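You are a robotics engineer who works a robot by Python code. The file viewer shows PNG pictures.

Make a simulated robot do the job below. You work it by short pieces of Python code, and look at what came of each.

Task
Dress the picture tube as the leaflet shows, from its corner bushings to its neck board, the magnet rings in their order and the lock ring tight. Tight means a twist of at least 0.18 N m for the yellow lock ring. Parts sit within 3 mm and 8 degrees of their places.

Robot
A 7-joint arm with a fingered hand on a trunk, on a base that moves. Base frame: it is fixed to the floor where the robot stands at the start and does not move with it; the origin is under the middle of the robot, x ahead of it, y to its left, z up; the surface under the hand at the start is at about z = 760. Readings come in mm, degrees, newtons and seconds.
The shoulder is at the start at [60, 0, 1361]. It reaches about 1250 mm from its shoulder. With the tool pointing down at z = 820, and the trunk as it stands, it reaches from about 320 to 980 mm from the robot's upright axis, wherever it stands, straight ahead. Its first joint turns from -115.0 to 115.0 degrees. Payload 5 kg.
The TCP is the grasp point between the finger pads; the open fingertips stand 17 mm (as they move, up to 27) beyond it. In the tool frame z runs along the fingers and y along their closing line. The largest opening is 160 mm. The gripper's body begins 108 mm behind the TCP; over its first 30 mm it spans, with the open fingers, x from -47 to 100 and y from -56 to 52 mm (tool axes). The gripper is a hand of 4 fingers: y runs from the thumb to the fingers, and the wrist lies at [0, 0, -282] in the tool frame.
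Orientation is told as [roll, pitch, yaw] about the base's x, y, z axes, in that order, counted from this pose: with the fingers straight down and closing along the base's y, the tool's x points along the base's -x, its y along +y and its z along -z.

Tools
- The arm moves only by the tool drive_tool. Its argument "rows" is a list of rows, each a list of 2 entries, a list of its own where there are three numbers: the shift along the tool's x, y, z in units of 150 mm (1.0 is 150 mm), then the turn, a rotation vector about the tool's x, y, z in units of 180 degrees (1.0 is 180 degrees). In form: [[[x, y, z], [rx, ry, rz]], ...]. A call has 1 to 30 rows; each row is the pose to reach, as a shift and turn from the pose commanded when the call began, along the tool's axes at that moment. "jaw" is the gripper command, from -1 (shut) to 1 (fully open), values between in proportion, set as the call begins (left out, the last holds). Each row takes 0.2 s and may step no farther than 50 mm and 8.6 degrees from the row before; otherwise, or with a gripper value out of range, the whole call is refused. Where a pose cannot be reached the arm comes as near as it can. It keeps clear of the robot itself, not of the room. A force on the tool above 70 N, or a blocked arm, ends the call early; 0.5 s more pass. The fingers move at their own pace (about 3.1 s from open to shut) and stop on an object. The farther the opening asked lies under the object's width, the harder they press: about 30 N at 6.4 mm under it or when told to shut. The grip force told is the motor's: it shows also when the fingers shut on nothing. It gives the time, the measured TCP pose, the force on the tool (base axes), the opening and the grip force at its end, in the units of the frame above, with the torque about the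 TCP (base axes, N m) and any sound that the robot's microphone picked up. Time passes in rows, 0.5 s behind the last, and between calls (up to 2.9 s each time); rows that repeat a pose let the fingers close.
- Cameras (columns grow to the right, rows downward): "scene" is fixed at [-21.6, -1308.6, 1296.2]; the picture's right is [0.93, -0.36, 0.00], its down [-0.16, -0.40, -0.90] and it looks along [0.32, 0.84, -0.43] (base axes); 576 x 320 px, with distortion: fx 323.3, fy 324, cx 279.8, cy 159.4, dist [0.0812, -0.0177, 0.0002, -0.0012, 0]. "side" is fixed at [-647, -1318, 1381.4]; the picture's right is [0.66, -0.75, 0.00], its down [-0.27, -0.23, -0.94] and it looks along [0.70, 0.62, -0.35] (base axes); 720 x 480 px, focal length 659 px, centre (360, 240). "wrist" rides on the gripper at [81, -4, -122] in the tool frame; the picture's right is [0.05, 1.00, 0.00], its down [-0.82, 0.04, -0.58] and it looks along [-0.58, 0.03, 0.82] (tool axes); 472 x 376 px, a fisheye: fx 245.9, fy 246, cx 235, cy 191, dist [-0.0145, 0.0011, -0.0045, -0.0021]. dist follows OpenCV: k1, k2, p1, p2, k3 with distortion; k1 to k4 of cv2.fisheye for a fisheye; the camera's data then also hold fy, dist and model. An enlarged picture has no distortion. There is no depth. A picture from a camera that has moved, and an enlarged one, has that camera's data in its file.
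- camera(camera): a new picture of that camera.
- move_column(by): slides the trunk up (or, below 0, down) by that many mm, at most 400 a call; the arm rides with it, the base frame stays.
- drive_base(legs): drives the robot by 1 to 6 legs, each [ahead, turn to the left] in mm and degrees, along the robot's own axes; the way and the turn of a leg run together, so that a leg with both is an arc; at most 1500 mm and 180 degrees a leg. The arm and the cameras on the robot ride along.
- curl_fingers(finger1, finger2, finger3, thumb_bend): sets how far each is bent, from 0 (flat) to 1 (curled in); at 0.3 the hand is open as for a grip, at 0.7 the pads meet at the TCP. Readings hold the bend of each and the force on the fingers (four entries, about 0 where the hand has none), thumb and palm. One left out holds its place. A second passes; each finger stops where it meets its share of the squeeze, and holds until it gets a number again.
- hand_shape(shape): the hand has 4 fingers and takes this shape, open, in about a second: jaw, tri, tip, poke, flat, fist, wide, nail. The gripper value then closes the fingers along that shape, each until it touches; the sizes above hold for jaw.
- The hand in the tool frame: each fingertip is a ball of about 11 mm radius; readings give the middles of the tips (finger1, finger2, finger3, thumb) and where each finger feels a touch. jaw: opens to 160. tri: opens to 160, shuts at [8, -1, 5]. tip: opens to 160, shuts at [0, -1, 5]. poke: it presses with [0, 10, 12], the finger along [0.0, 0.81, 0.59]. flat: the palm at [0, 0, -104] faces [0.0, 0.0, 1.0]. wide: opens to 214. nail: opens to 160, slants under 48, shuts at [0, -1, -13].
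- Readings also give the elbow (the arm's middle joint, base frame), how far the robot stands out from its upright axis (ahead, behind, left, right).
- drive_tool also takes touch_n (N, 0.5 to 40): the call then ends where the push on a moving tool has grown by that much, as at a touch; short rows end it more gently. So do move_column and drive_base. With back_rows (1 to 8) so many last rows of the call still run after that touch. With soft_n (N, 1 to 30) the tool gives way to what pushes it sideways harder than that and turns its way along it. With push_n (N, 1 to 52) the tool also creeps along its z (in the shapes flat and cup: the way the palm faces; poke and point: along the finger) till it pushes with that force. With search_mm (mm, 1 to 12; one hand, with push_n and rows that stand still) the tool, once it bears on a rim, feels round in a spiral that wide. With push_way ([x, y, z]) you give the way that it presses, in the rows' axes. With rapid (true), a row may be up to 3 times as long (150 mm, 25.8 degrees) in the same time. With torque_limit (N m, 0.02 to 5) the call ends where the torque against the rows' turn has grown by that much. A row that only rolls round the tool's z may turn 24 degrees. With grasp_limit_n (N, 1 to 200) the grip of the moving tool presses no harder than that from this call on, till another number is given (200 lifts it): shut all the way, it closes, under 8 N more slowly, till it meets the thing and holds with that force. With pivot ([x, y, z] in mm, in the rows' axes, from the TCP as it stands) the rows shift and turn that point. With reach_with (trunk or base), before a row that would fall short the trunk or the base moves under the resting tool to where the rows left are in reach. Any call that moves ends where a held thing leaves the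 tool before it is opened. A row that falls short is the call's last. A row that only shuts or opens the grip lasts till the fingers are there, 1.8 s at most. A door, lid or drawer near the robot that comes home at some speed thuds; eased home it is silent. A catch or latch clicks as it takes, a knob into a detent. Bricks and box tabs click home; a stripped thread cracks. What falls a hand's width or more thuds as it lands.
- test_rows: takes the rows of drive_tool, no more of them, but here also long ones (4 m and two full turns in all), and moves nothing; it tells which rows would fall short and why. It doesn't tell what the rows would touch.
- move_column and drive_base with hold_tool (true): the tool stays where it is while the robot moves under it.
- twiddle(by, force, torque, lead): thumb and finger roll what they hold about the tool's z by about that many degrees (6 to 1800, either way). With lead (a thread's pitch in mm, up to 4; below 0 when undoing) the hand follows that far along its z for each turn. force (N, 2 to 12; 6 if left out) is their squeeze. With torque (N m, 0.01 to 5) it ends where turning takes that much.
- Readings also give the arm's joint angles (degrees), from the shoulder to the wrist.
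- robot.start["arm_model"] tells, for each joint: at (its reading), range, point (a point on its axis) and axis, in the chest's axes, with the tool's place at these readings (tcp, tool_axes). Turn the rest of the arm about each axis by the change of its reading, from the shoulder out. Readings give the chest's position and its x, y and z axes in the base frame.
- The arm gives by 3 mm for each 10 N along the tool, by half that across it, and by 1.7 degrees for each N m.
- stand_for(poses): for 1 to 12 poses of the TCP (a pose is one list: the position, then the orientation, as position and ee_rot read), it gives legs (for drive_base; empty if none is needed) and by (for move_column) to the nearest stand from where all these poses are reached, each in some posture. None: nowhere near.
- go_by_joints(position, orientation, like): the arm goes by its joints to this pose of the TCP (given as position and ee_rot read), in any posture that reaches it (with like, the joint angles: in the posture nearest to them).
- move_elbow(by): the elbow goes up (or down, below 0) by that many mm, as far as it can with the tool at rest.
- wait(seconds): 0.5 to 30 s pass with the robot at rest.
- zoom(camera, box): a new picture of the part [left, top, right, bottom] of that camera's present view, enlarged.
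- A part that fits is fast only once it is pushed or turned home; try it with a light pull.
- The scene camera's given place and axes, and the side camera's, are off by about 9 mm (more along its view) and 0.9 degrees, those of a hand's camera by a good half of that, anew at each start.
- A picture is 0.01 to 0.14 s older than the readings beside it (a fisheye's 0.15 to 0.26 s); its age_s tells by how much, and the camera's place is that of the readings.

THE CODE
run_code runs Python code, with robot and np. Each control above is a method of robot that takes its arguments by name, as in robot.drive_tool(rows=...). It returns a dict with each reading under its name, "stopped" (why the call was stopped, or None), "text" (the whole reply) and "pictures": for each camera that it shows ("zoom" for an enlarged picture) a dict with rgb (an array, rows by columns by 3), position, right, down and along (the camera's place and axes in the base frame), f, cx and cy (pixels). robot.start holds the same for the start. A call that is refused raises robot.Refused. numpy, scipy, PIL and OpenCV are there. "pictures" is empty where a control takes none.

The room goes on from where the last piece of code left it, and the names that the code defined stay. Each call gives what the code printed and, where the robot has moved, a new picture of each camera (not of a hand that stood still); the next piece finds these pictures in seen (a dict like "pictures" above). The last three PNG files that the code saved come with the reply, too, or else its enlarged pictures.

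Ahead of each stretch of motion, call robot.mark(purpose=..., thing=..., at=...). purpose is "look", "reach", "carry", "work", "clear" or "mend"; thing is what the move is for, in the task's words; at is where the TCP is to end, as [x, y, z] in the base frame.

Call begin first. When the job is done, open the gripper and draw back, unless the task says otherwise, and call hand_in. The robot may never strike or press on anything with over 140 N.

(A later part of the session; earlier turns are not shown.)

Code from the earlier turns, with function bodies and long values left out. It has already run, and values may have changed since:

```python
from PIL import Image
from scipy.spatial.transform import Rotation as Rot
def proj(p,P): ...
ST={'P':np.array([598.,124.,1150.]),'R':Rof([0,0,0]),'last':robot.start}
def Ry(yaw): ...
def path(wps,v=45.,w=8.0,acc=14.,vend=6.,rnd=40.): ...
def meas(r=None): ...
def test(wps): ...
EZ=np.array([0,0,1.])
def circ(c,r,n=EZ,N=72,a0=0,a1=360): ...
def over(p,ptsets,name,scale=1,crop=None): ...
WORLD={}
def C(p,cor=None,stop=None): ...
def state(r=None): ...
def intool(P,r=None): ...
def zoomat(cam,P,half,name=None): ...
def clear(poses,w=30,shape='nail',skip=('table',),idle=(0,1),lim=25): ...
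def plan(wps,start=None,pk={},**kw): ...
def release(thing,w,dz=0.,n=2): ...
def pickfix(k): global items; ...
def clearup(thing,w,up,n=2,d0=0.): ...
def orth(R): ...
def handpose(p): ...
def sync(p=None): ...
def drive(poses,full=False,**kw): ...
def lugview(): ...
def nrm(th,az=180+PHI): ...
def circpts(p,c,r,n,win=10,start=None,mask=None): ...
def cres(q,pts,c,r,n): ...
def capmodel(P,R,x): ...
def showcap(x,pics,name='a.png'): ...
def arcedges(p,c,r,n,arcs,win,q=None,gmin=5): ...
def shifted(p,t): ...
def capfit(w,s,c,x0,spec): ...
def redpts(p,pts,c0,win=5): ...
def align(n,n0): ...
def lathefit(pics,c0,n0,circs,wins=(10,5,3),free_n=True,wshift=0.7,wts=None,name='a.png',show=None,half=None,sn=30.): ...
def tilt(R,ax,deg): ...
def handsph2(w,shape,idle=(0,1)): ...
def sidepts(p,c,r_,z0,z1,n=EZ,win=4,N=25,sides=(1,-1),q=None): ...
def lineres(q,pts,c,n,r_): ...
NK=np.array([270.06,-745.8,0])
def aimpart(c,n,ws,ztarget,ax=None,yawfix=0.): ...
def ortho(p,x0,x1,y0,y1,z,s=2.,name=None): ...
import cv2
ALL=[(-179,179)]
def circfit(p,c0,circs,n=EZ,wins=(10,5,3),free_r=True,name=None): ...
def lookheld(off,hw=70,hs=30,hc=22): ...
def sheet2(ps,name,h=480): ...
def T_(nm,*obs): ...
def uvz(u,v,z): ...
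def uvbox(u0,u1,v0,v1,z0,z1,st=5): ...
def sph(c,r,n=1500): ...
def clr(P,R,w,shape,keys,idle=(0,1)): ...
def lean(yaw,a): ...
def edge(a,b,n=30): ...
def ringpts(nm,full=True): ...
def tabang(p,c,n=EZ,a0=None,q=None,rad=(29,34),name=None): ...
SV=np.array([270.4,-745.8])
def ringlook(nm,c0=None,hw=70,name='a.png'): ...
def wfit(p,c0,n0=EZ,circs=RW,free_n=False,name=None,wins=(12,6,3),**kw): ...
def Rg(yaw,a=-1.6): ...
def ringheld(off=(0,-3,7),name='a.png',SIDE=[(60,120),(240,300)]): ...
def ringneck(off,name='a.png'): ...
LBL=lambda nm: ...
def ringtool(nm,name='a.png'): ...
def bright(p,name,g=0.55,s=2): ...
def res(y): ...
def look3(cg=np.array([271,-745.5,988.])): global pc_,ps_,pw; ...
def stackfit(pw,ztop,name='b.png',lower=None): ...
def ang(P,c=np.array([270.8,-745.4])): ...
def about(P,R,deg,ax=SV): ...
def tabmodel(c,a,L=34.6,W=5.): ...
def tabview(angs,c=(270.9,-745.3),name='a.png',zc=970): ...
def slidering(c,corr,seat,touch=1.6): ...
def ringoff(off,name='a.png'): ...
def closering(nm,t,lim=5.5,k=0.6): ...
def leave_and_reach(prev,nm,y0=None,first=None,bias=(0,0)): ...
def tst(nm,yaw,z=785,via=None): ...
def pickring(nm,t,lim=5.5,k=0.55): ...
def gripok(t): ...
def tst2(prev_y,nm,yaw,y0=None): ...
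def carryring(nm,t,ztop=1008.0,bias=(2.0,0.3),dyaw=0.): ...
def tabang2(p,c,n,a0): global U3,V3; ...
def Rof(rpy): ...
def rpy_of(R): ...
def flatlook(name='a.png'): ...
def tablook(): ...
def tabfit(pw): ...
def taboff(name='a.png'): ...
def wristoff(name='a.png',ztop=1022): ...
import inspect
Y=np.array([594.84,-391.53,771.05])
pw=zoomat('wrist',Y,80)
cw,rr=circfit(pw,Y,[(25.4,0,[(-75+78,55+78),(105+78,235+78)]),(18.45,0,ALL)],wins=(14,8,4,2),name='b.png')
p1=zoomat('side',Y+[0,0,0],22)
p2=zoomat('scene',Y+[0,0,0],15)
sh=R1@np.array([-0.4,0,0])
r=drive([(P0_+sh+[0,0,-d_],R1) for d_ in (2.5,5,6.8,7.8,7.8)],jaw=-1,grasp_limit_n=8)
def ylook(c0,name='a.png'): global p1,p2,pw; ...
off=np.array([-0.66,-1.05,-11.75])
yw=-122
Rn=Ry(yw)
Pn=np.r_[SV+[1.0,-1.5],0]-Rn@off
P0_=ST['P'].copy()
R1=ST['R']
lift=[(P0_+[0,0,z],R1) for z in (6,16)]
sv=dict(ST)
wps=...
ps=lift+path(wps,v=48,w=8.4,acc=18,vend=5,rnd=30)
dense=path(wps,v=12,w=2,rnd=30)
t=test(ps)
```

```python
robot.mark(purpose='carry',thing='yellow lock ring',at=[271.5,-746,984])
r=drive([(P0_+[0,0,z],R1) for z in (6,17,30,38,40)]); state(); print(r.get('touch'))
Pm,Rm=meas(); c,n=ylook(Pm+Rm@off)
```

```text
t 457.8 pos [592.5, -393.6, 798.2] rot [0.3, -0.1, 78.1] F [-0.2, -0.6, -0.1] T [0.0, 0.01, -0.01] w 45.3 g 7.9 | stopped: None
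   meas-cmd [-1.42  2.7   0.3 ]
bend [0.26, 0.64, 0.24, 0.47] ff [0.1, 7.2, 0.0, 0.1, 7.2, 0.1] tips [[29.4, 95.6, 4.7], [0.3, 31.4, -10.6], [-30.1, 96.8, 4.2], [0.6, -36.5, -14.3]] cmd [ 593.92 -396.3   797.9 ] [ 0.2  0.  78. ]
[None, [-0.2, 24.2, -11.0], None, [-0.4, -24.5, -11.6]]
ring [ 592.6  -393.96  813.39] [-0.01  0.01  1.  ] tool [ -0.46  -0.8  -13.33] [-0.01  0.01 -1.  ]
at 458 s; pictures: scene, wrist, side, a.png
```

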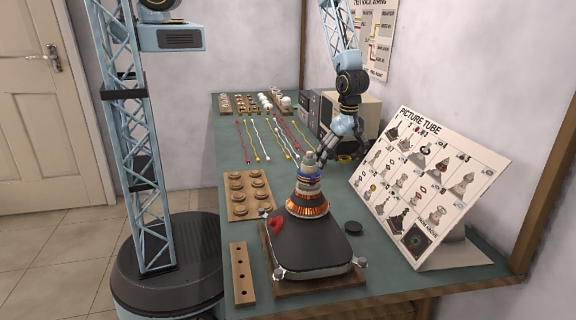

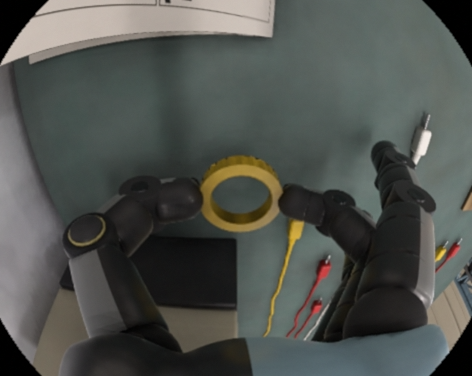

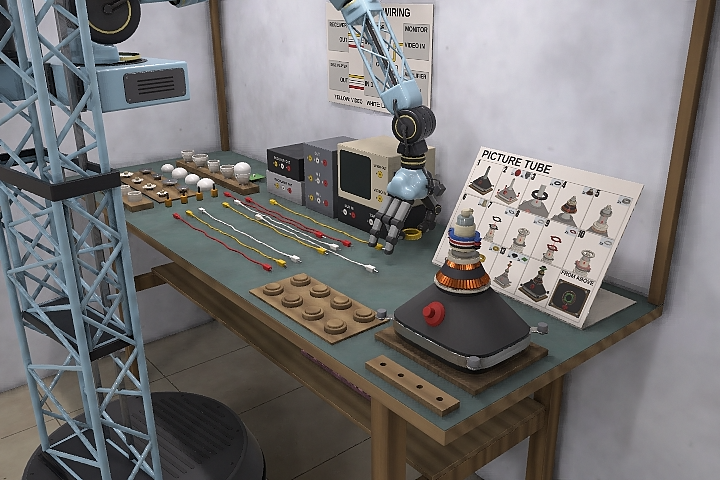

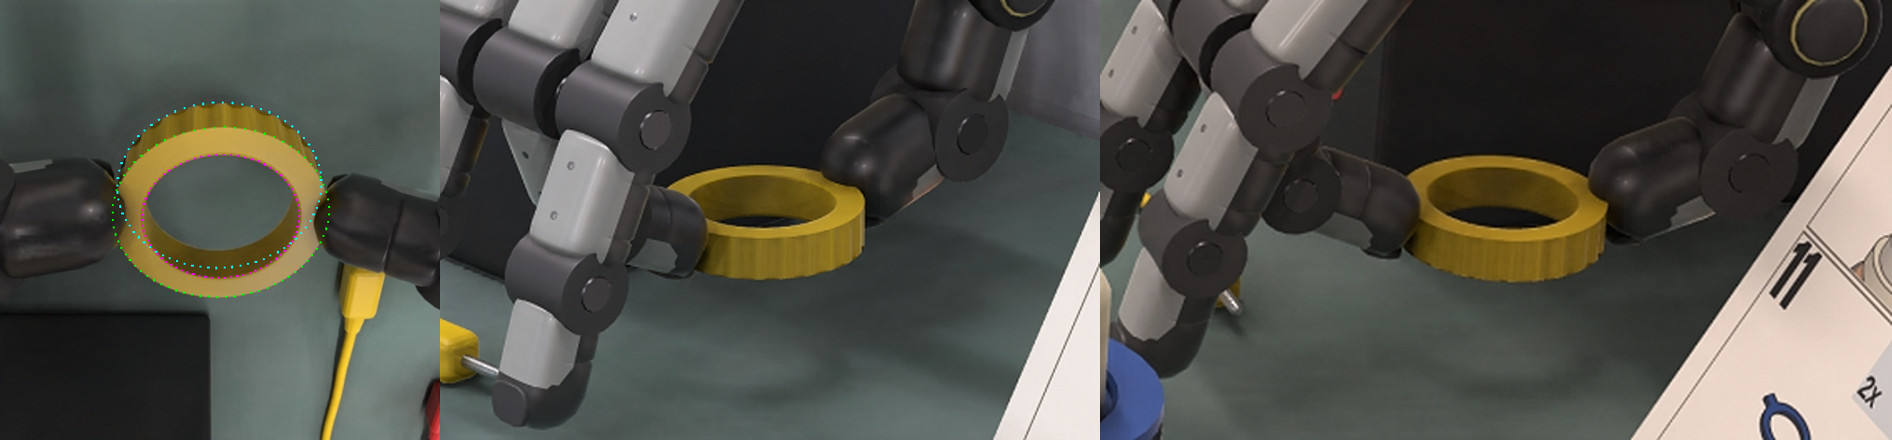

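```python
off=np.array([-0.5,-0.9,-12.6])
yw=-122; Rn=Ry(yw); Pn=np.r_[SV+[1.0,-1.5],0]-Rn@off; Pn[2]=1030
wps=[(ST['P']+[-3,0,22],ST['R']),(uvz(205,375,895),Ry(-266)),(uvz(115,235,1020),Ry(-200)),(np.r_[Pn[:2]+[6,10],1070],Ry(-127)),(Pn+[0,0,12],Rn),(Pn,Rn)]
ps=plan(wps,pk=dict(v=48,w=8.4,acc=18,vend=4,rnd=30),w=45,skip=('table',),lim=30); t=test(ps); print(t); print([(p.round().tolist()) for p,_ in ps[-6:]])
if t.startswith('every'):
    r=drive(ps); state(); print(r.get('touch'),r['joint angles'])
    Pm,Rm=meas(); c,n=ylook(Pm+Rm@off)
```

```text
23 rows {'neck': (17.3, 79, [0.0, -36.0, -14.0]), 'box': (21.1, 0, [-50.0, 0.0, -150.0])}
every row is in reach
fingertips at the last pose, as now bent (base frame): [[368.0, -771.0, 1025.0], [298.0, -762.0, 1040.0], [337.0, -822.0, 1025.0], [240.0, -726.0, 1043.0]]
[[318.0, -681.0, 1056.0], [302.0, -704.0, 1062.0], [286.0, -726.0, 1067.0], [275.0, -743.0, 1054.0], [272.0, -747.0, 1034.0], [272.0, -747.0, 1030.0]]
t 462.9 pos [272.0, -745.7, 1026.1] rot [0.2, 0.1, -122.3] F [-0.1, -0.7, 0.1] T [-0.02, -0.02, -0.02] w 45.3 g 8.4 | stopped: None
   meas-cmd [-0.43  1.65 -3.9 ]
bend [0.26, 0.64, 0.24, 0.47] ff [0.0, 7.0, 0.0, 0.0, 6.9, 0.0] tips [[29.4, 95.6, 4.7], [0.3, 31.4, -10.6], [-30.1, 96.8, 4.2], [0.6, -36.5, -14.3]] cmd [ 272.43 -747.35 1030.  ] [   0.    0. -122.]
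[None, [0.0, 23.7, -10.7], None, [0.0, -24.9, -12.8]] [73.5, 53.2, -1.1, 83.2, 1.7, 43.5, -43.1]
ring [ 270.22 -746.21 1039.29] [ 0.   -0.01  1.  ] tool [ -0.92  -0.93 -12.29] [-0.01  0.02 -1.  ]
at 463 s; pictures: scene, wrist, side, a.png
```

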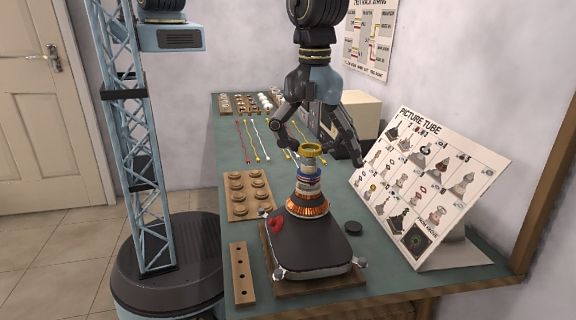

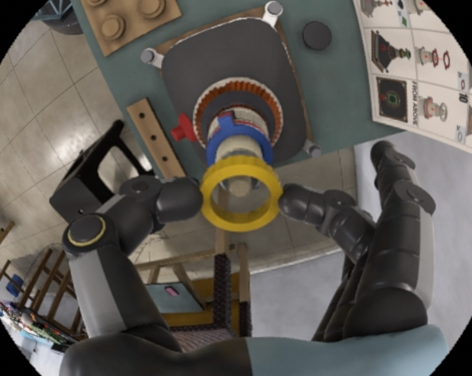

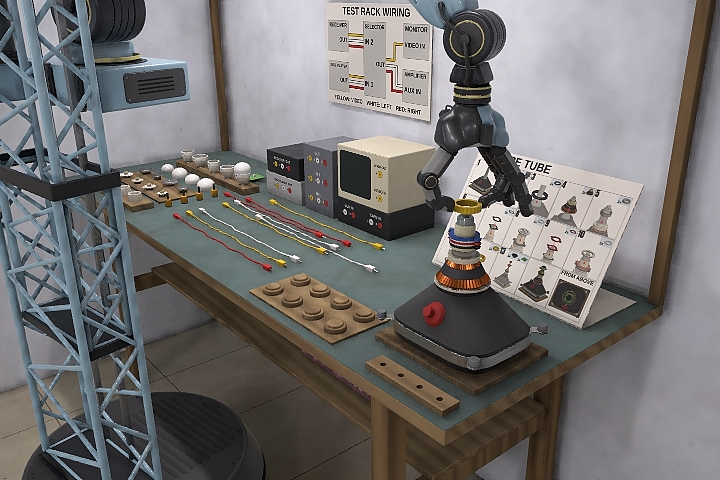

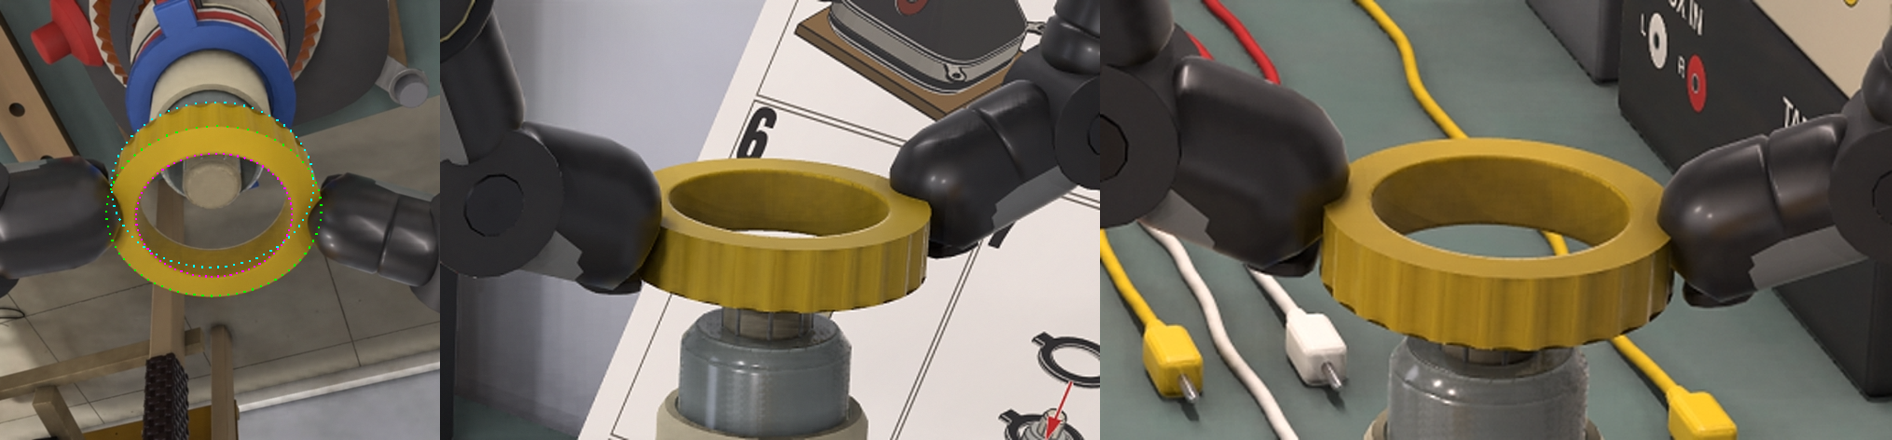

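```python
def yoff(name='a.png'):
    cg,pics=lookheld(off,hw=80,hs=24,hc=20); Pm,Rm=meas(); ax=np.degrees(np.arctan2(Rm[1,0],Rm[0,0]))
    arcs=[(ax-55,ax+55),(ax+125,ax+235)]
    circs=[(2,25.5,0,arcs),(2,18.5,0,ALL),(0,18.5,0,ALL),(0,25.5,0,arcs),(1,18.5,0,ALL),(1,25.5,0,arcs)]
    c,n,ws=lathefit(pics,cg,EZ,circs,wins=(12,7,4,2),name=name,show=[(25.5,0),(18.5,0),(25.3,-11)],half=45,sn=5)
    print('ring',c,n.round(3),'ws',ws,'tool',intool(c-ws),Rm.T@n,'off top',c[:2]-SV,'bottom',(c-11*n)[:2]-SV); return c,n,ws,pics
c,n,ws,pics=yoff()
pw=pics[2]
cr,nr=wfit(pw,c-ws,EZ,[(0,25.5,0,[(ax_-55,ax_+55) for ax_ in (58,238)]),(0,18.5,0,ALL)],free_n=True); print('wrist-only ring',cr,nr)
for dz in (-1,0,1):
    cs,rr=circfit(pw,np.r_[SV,983.7+dz],[(26.05,0,[(-20,40),(100,170)])],wins=(12,7,4,2),free_r=False); cs2,rr=circfit(pw,np.r_[NK[:2],1026.2+dz],[(7.5,0,[(140,340)])],wins=(12,7,4,2),free_r=False); print(dz,cr[:2]-cs[:2],cr[:2]-cs2[:2]-(SV-NK[:2]))
```

```text
ring [ 270.81 -746.5  1038.76] [ 0.01 -0.01  1.  ] ws [ 0.66 -0.04 -0.17] tool [ -1.17  -0.87 -11.94] [-0.01  0.02 -1.  ] off top [ 0.41 -0.7 ] bottom [ 0.28 -0.54]
wrist-only ring [ 270.23 -746.25 1039.25] [ 0.   -0.02  1.  ]
-1 [-1.07 -1.25] [-1.39 -2.53]
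0 [-1.23 -1.84] [-1.71 -3.07]
1 [-1.47 -2.63] [-0.49 -0.58]
at 463 s; pictures: a.png
```

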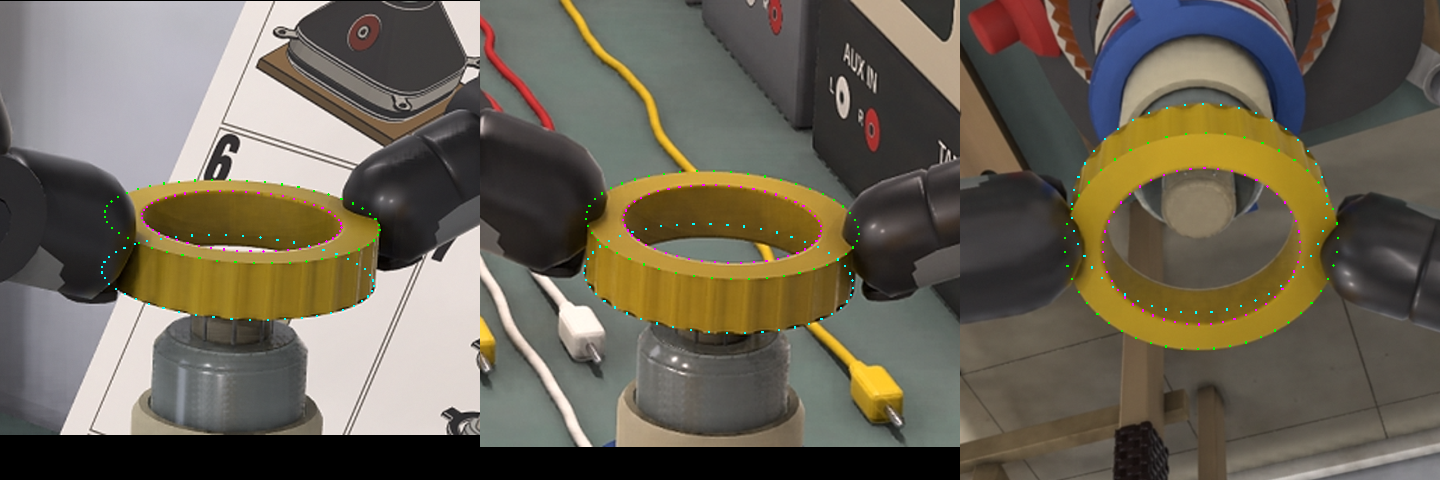

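```python
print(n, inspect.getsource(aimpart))
rv=np.cross(n,EZ)*0.7; Rc=Rot.from_rotvec(rv).as_matrix(); R1=Rc@ST['R']
cc=ST['P']+ST['R']@np.array([-1,-0.9,-6.5]); P1=cc-R1@np.array([-1,-0.9,-6.5])+[-0.1,0.2,0]
r=drive([(P1+[0,0,-d_],R1) for d_ in (7,15,20,21.5)]); state()
c,n,ws,pics=yoff()
```

```text
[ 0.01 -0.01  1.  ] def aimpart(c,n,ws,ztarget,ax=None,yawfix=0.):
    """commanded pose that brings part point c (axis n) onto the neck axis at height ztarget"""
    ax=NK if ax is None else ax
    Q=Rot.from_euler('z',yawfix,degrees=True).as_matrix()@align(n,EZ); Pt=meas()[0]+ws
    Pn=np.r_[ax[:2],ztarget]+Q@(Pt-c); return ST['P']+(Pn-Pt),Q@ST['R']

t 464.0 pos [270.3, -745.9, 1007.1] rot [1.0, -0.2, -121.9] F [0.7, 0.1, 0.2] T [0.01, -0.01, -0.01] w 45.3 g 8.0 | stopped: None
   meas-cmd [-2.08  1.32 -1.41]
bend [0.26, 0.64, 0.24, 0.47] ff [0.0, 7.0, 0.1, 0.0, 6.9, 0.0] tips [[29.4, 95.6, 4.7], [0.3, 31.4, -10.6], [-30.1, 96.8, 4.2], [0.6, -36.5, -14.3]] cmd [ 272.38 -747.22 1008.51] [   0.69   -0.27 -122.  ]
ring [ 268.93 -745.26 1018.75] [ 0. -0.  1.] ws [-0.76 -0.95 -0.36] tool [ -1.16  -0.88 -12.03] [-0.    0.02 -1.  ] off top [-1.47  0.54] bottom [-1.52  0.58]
at 464 s; pictures: scene, wrist, side, a.png
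```

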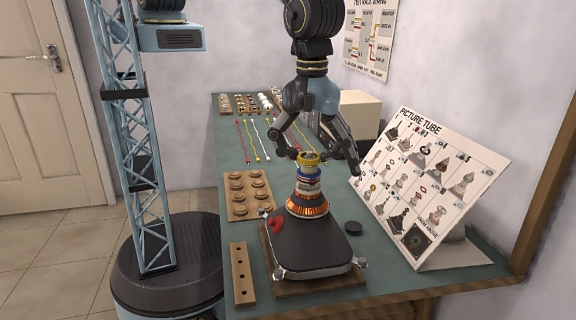

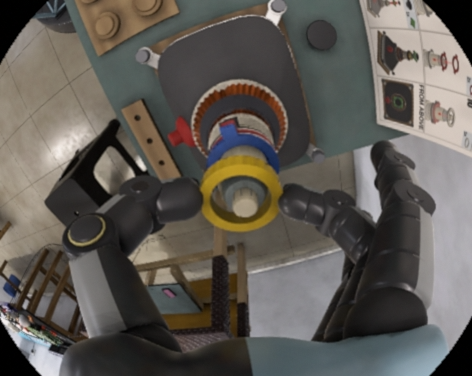

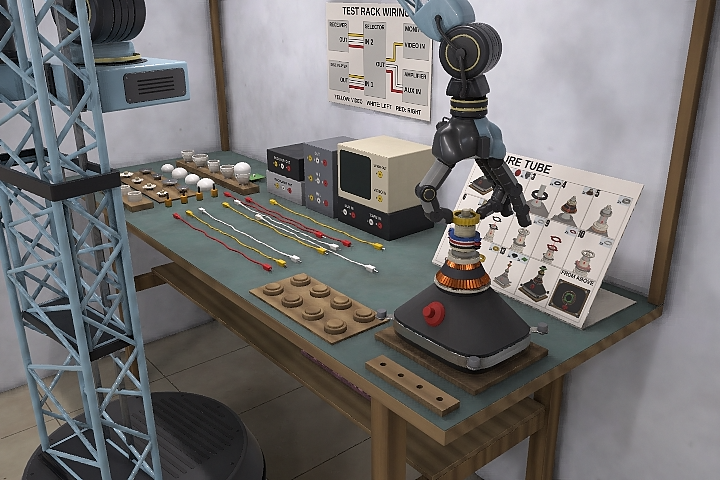

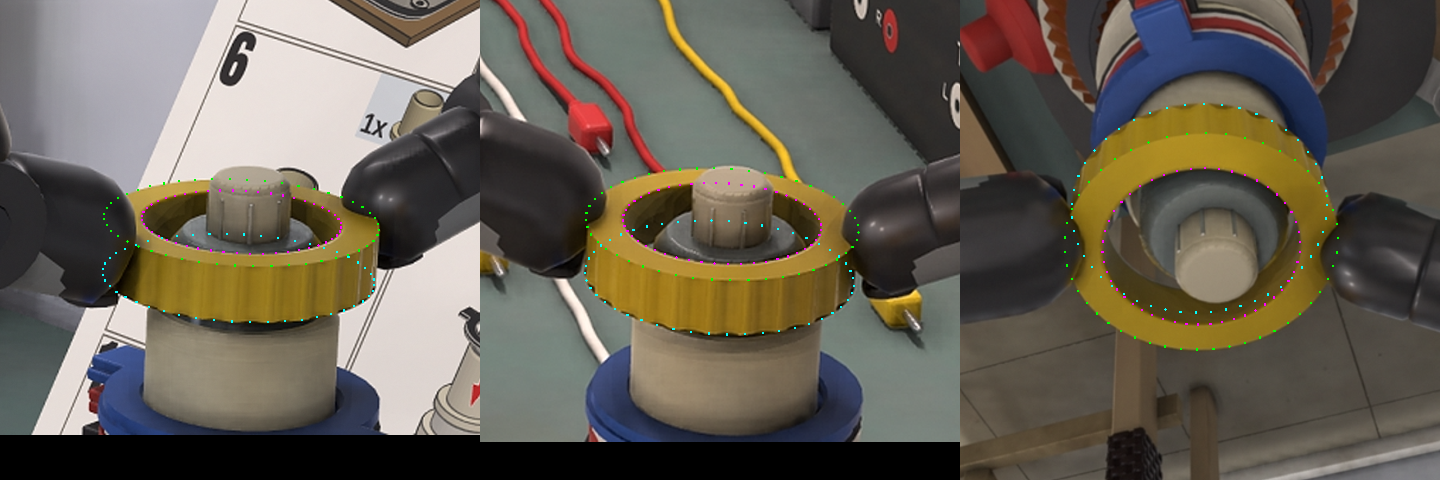

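```python
P1=ST['P']+[1.25,-0.45,0]; R1=ST['R']
r=drive([(P1+[0.012*max(0,d_-5.5),0,-d_],R1) for d_ in (1.5,3.2,4.6,6,7.5,9.5,12,15,18,21,22.6)],touch_n=2.5); state(); print(r.get('touch'))
c,n,ws,pics=yoff()
```

```text
t 466.8 pos [272.5, -744.8, 987.3] rot [1.0, -0.2, -121.9] F [2.4, -0.2, 0.7] T [0.01, 0.03, 0.02] w 45.4 g 7.6 | stopped: stopped in row 11: the force on the tool changed by as much as was asked; the commanded pose now lies on the row's line, as far along as the tool got
   meas-cmd [-1.32  2.87 -0.02]
bend [0.26, 0.64, 0.24, 0.46] ff [0.0, 8.4, 0.0, 0.0, 6.4, 0.0] tips [[29.4, 95.6, 4.7], [1.0, 31.5, -11.7], [-30.1, 96.8, 4.2], [0.6, -36.5, -14.3]] cmd [ 273.82 -747.67  987.32] [   0.69   -0.27 -122.  ]
[None, [-0.1, 24.3, -11.7], None, [0.2, -25.0, -12.1]]
ring [ 275.12 -744.44 1001.37] [-0.02  0.01  1.  ] ws [3.74 0.98 1.53] tool [ -1.67  -0.75 -11.41] [-0.01 -0.01 -1.  ] off top [4.72 1.36] bottom [4.94 1.24]
at 467 s; pictures: scene, wrist, side, a.png
```

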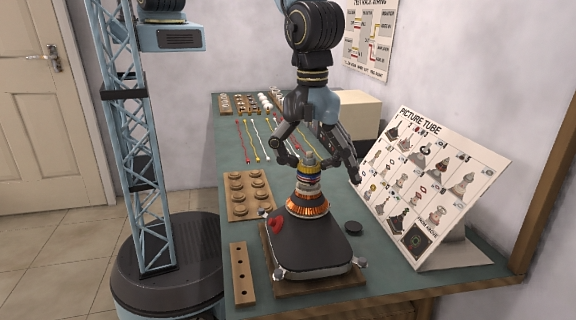

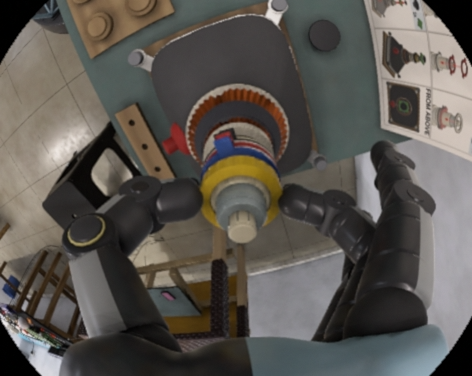

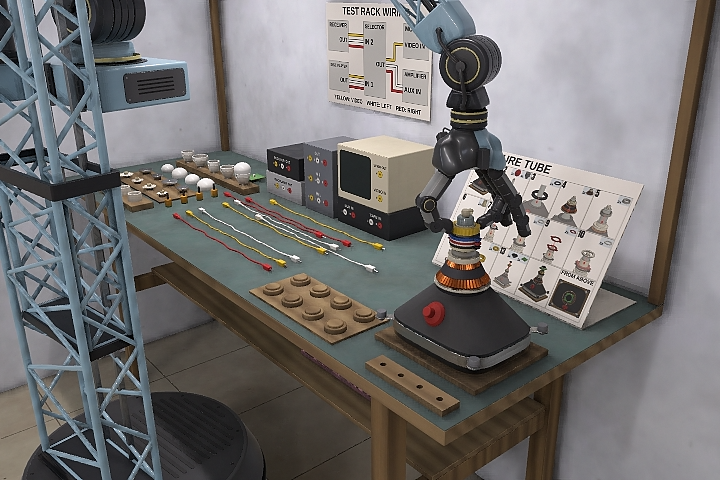

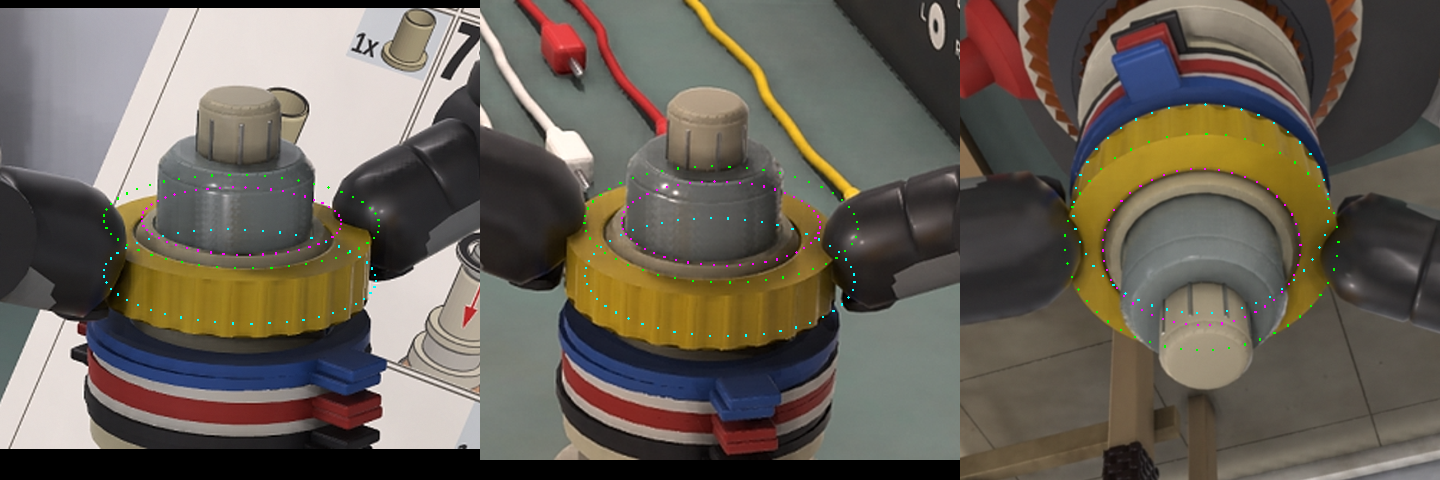

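```python
def yfit(z0,name='a.png',wins=(5,3,2)):
    pics=[zoomat('side',np.r_[SV,z0-7],20),zoomat('scene',np.r_[SV,z0-7],16)]
    circs=[(0,25.5,0,[(-200,-90)]),(1,25.5,0,[(-175,-65)]),(0,18.5,0,[(-230,-70)]),(1,18.5,0,[(-200,-35)]),(0,25.2,-11,[(-200,-90)]),(1,25.2,-11,[(-175,-65)])]
    c,n,ws=lathefit(pics,np.r_[SV,z0],EZ,circs,wins=wins,name=None,sn=3)
    ims=[]
    for p in pics:
        q=dict(p); q['rgb']=(255*(p['rgb']/255.)**0.7).astype(np.uint8)
        im=np.array(over(q,[circ(c,25.5,n),circ(c,18.5,n),circ(c-11*n,25.3,n),circ(np.r_[270.9,-745.3,983.7],26),tabmodel(np.r_[270.9,-745.3,983.7],0)],None,624/p['rgb'].shape[0])); W=im.shape[1]; ims.append({'rgb':im[:,W//2-400:W//2+400]})
    sheet2(ims,name,624); print('yellow top',c,n.round(3),'gap',c[2]-11-983.7); return c,n
c,n=yfit(999.0)
```

```text
yellow top [ 270.94 -745.37  999.57] [ 0.02 -0.    1.  ] gap 4.867047497185581
at 467 s; pictures: a.png
```

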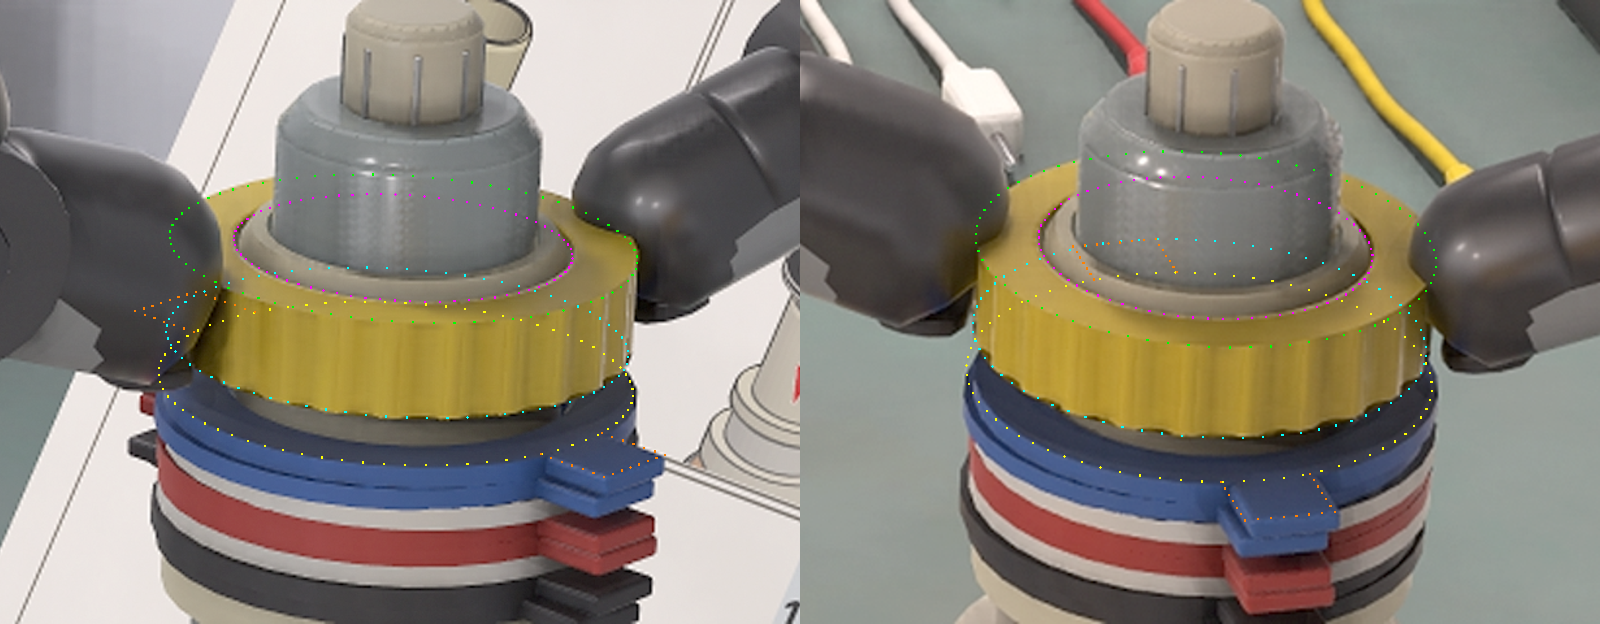

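```python
P1=ST['P']+[0.6,0,0]; R1=ST['R']
r=drive([(P1+[0,0,-d_],R1) for d_ in (1,2,3,4,5,5.8)],touch_n=4); state(); print(r.get('touch'))
c,n=yfit(meas()[0][2]+11.8)
```

```text
t 468.0 pos [272.6, -745.0, 986.9] rot [1.0, -0.3, -121.9] F [0.5, 0.5, 2.5] T [-0.01, 0.03, -0.01] w 45.4 g 8.5 | stopped: stopped in row 4: the force on the tool changed by as much as was asked; the commanded pose now lies on the row's line, as far along as the tool got
   meas-cmd [-1.82  2.67  0.  ]
bend [0.26, 0.64, 0.24, 0.46] ff [0.0, 8.1, 0.0, 0.0, 8.2, 0.0] tips [[29.4, 95.6, 4.7], [1.0, 31.5, -11.7], [-30.1, 96.8, 4.2], [0.6, -36.5, -14.3]] cmd [ 274.42 -747.67  986.9 ] [   0.69   -0.27 -122.  ]
[None, [-0.5, 24.4, -10.7], None, [0.0, -26.2, -13.1]]
yellow top [ 270.83 -745.37  999.54] [0.05 0.01 1.  ] gap 4.836719628352398
at 468 s; pictures: scene, wrist, side, a.png
```

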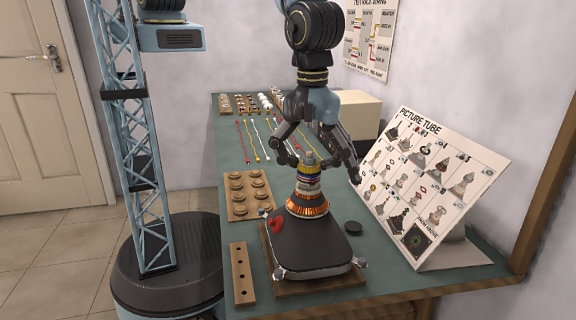

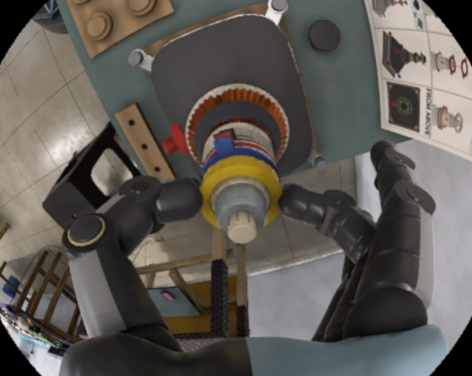

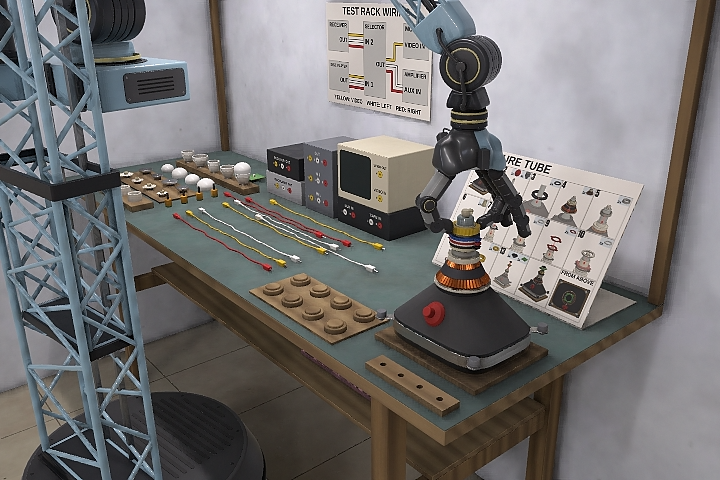

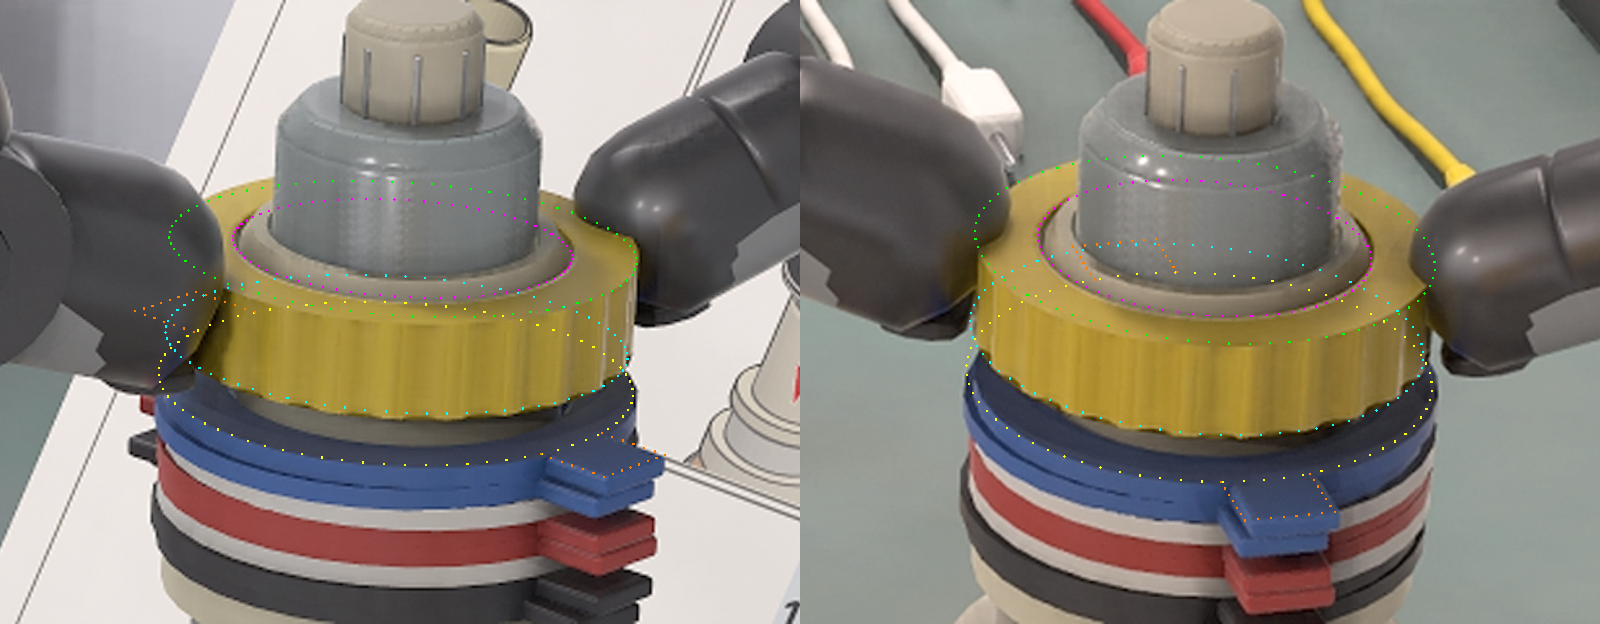

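```python
def turnrows(deg,ctool,pitch=0.,step=8.4,first=(4,)):
    cc=ST['P']+ST['R']@np.array(ctool,float); sg=np.sign(deg); D=abs(deg)
    a=list(np.cumsum(first)); rest=D-(a[-1] if a else 0); k=int(np.ceil(rest/step)); a+=list((a[-1] if a else 0)+rest*np.arange(1,k+1)/k)
    out=[]
    for t in a:
        Q=Rot.from_euler('z',-sg*t,degrees=True).as_matrix(); out.append((cc+Q@(ST['P']-cc)-EZ*pitch*sg*t/360,Q@ST['R']))
    return out
robot.mark(purpose='work',thing='yellow lock ring',at=[270.8,-745.5,986])
ps=turnrows(200,(-1.3,-0.85,-6),pitch=1.6,step=8.4)
t=test(ps); print(len(ps),t)
if t.startswith('every'):
    r=drive(ps,torque_limit=0.2,full=True)
    c,n=yfit(meas()[0][2]+12)
```

```text
25 would fall short: row 23 (row 23: the arm would meet the robot's body; short by 1.0 mm and 9.0 degrees; another posture of the arm reaches the last pose; with reach_with the robot looks for a place from which the rows are in reach)
fingertips at the last pose, as now bent (base frame): [[187.0, -689.0, 983.0], [250.0, -721.0, 998.0], [234.0, -651.0, 983.0], [292.0, -775.0, 999.0]]
at 468 s; pictures: scene, wrist, side
```

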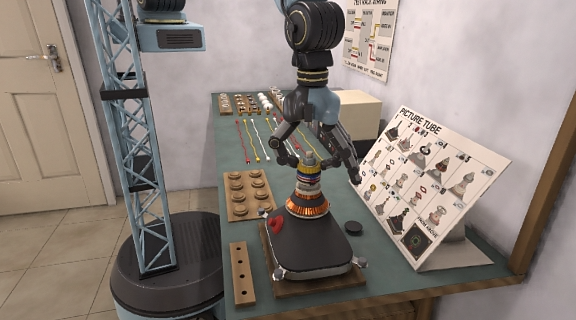

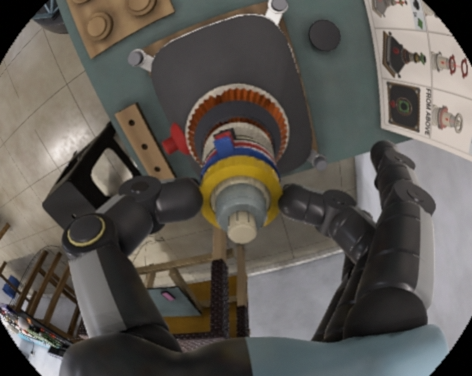

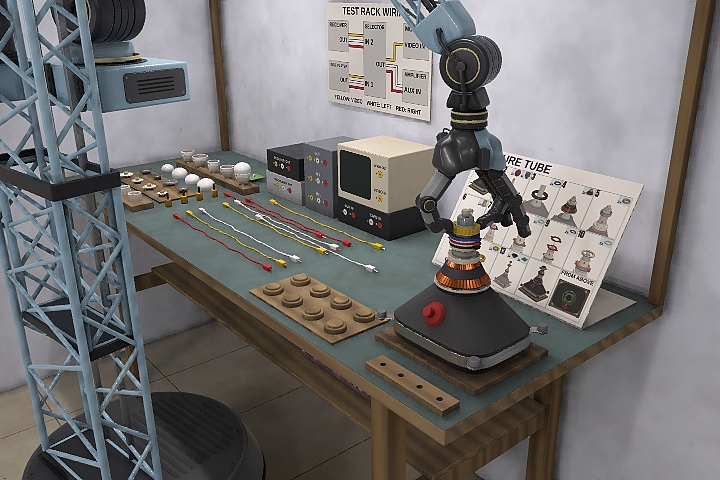

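```python
ps=turnrows(165,(-1.3,-0.85,-6),pitch=1.8,step=8.5)
t=test(ps); print(len(ps),t)
if t.startswith('every'):
    r=drive(ps,torque_limit=0.2,full=True)
    c,n=yfit(meas()[0][2]+12)
```

```text
20 every row is in reach
fingertips at the last pose, as now bent (base frame): [[170.0, -748.0, 983.0], [240.0, -738.0, 998.0], [186.0, -690.0, 983.0], [305.0, -758.0, 999.0]]
time_s: 472.5
position: [269.2, -746.9, 986.4]
ee_rot: [0.6, -0.1, 72.9]
ft_force: [-0.7, 1.2, 0.9]
torque: [-0.01, 0.01, 0.01]
grip_width: 45.3
grip_force: 7.7
shape: nail
bend: [0.26, 0.64, 0.24, 0.46]
finger forces: [0.1, 8.1, 0.0, 0.1, 6.5, 0.1]
fingertips: [[29.4, 95.6, 4.7], [1.0, 31.5, -11.7], [-30.1, 96.8, 4.2], [0.0, -35.0, -14.0]]
touch: [-, [0.9, 24.2, -12.9], -, [0.3, -24.9, -12.8]]
joint angles: [51.5, 63.5, -37.5, 81.9, 44.5, 50.5, 94.6]
elbow: [328.4, -378.3, 1542.1]
joints allow a turn about the tool's z of: [90.0, -330.0]
trunk travel left (down, up): [-703.0, 287.0]
robot x, y, heading: [0.6, 0.9, -0.1]
stands out: [416.0, 310.0, 350.0, 854.0]
chest position: [-0.4, 0.0, 1347.7]
chest axes: [[1.0, -0.0001, 0.0], [0.0001, 1.0, 0.0002], [0.0, -0.0002, 1.0]]
   meas-cmd [-2.51  2.31  0.33]
yellow top [ 271.47 -745.76  999.45] [0.03 0.02 1.  ] gap 4.7518509833134885
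at 472 s; pictures: scene, wrist, side, a.png
```

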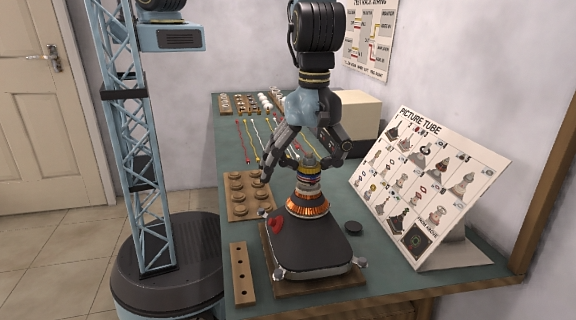

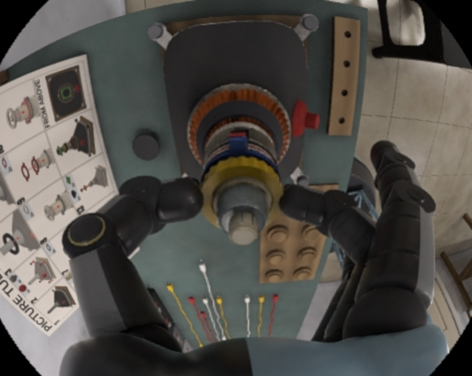

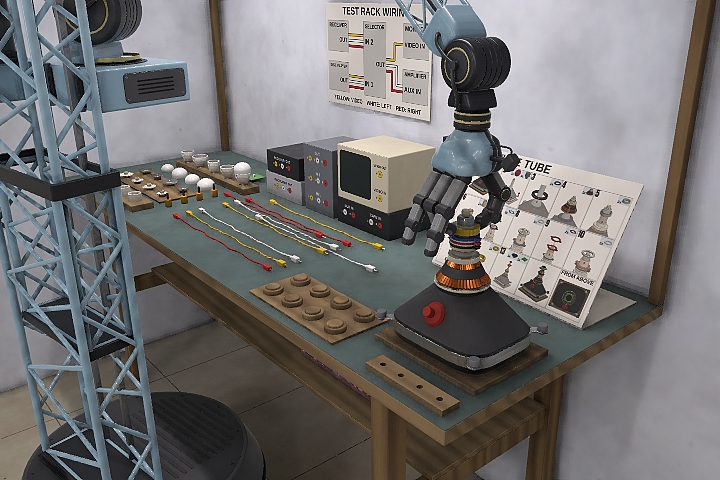

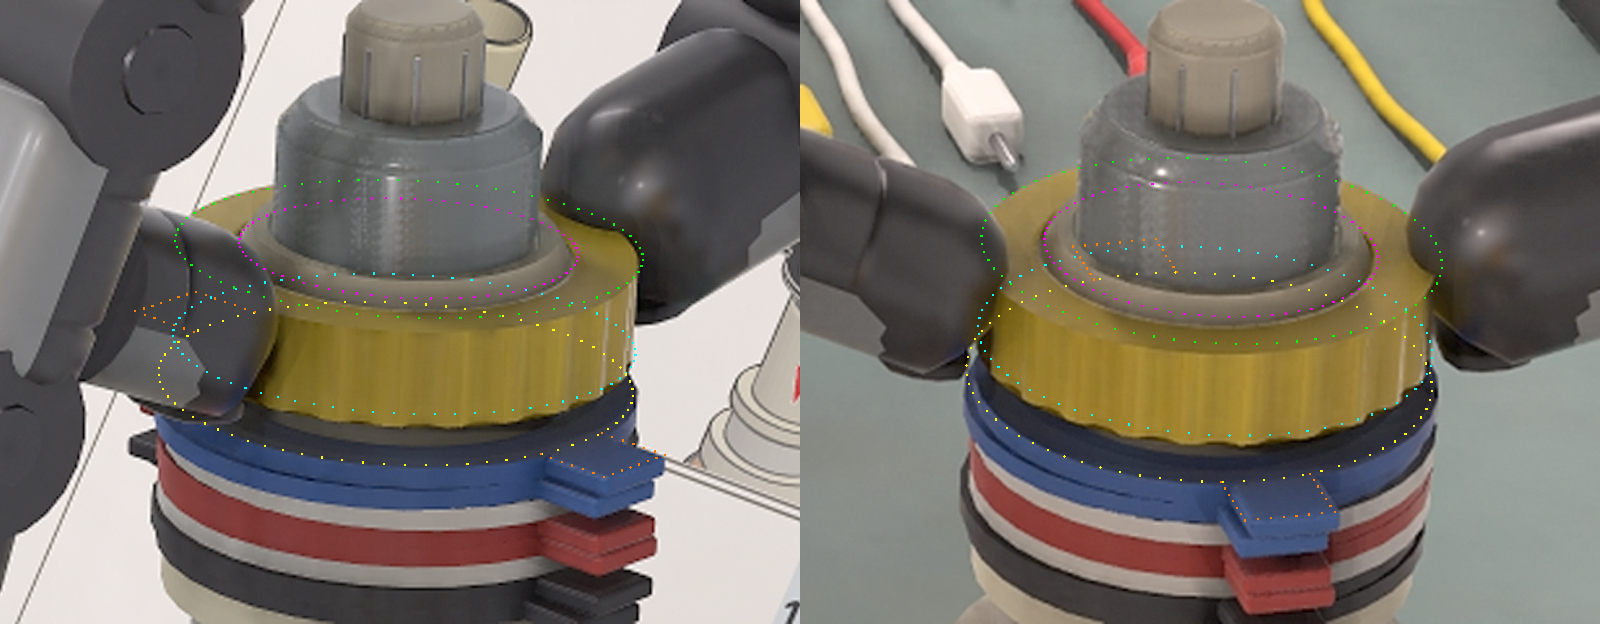

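```python
def yheight(name='a.png'):
    out=[]; ims=[]
    for cam,h,az in (('side',20,-148),('scene',16,-117.5)):
        p=zoomat(cam,np.r_[SV,991],h); q=C(p); rgb=p['rgb'].astype(np.float32); ax=np.array([270.8,-745.45])
        azs=np.radians(az+np.arange(-50,51,1.0)); zs=np.arange(1006,976,-0.1)
        res=[]
        for r_ in (25.35,18.5):
            Pp=np.array([[ax[0]+r_*np.cos(a),ax[1]+r_*np.sin(a),z] for z in zs for a in azs]); uv=proj(q,Pp).astype(np.float32)
            im=cv2.remap(rgb,uv[:,0].reshape(len(zs),-1),uv[:,1].reshape(len(zs),-1),cv2.INTER_CUBIC)
            yel=((im[...,0]+im[...,1])/2-im[...,2])/(im.sum(-1)/3+25)
            g=np.gradient(cv2.GaussianBlur(yel,(0,0),1.5),axis=0)
            if r_>20: m=(zs<991.5)&(zs>982); zz=zs[m][np.argmin(g[m],0)]
            else: m=(zs<1001)&(zs>992.5); zz=zs[m][np.argmax(g[m],0)]
            res.append([round(float(np.median(zz[s])),2) for s in (slice(15,45),slice(35,66),slice(60,95))])
            ims.append({'rgb':np.clip(cv2.resize(im,(404,300)),0,255).astype(np.uint8)})
        print(cam,'bottom',res[0],'top(inner)',res[1]); out.append(res)
    if name: sheet2(ims,name,300)
    return out
_=yheight('b.png')
# the same from the saved picture before the stroke is not kept; compare with fit 999.55 / 988.55
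```

```text
side bottom [987.95, 987.9, 987.8] top(inner) [998.8, 998.8, 998.8]
scene bottom [987.85, 987.8, 987.7] top(inner) [998.7, 998.6, 998.6]
at 472 s; pictures: b.png
```

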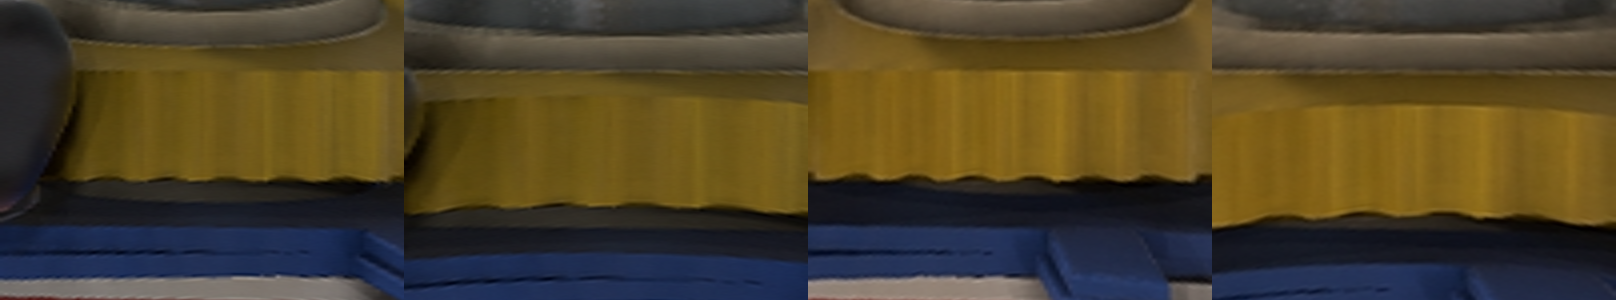

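```python
cc=ST['P']+ST['R']@np.array([-1.3,-0.85,-6])+[-0.2,0.4,0]; print(cc,rpy_of(ST['R']))
def backrows(cxy,zup,zdn,y0,y1,step=23.5):
    k=int(np.ceil((y1-y0)/step)); Pu=np.r_[cxy,zup]
    rows=[(np.r_[cxy,ST['P'][2]+0.7*(zup-ST['P'][2])],Ry(y0)),(Pu,Ry(y0))]
    rows+=[(Pu,Ry(y0+(y1-y0)*(i+1)/k)) for i in range(k)]
    rows+=[(np.r_[cxy,zup+0.6*(zdn-zup)],Ry(y1)),(np.r_[cxy,zdn],Ry(y1))]
    return rows
ps=backrows(cc[:2],995.5,987.5,-287,-40)
print(len(ps),test(ps))
```

```text
[ 272.76 -747.86  992.07] [ 0.69 -0.27 73.  ]
15 would fall short: row 11, 12, 13, 14, 15 (row 11: joint 7 at its end (1 is at the shoulder); short by 2.0 mm and 65.0 degrees; another posture of the arm reaches the last pose; with reach_with the robot looks for a place from which the rows are in reach)
fingertips at the last pose, as now bent (base frame): [[310.0, -653.0, 983.0], [292.0, -721.0, 999.0], [357.0, -691.0, 983.0], [249.0, -772.0, 1001.0]]
at 472 s; pictures: scene, wrist, side
```

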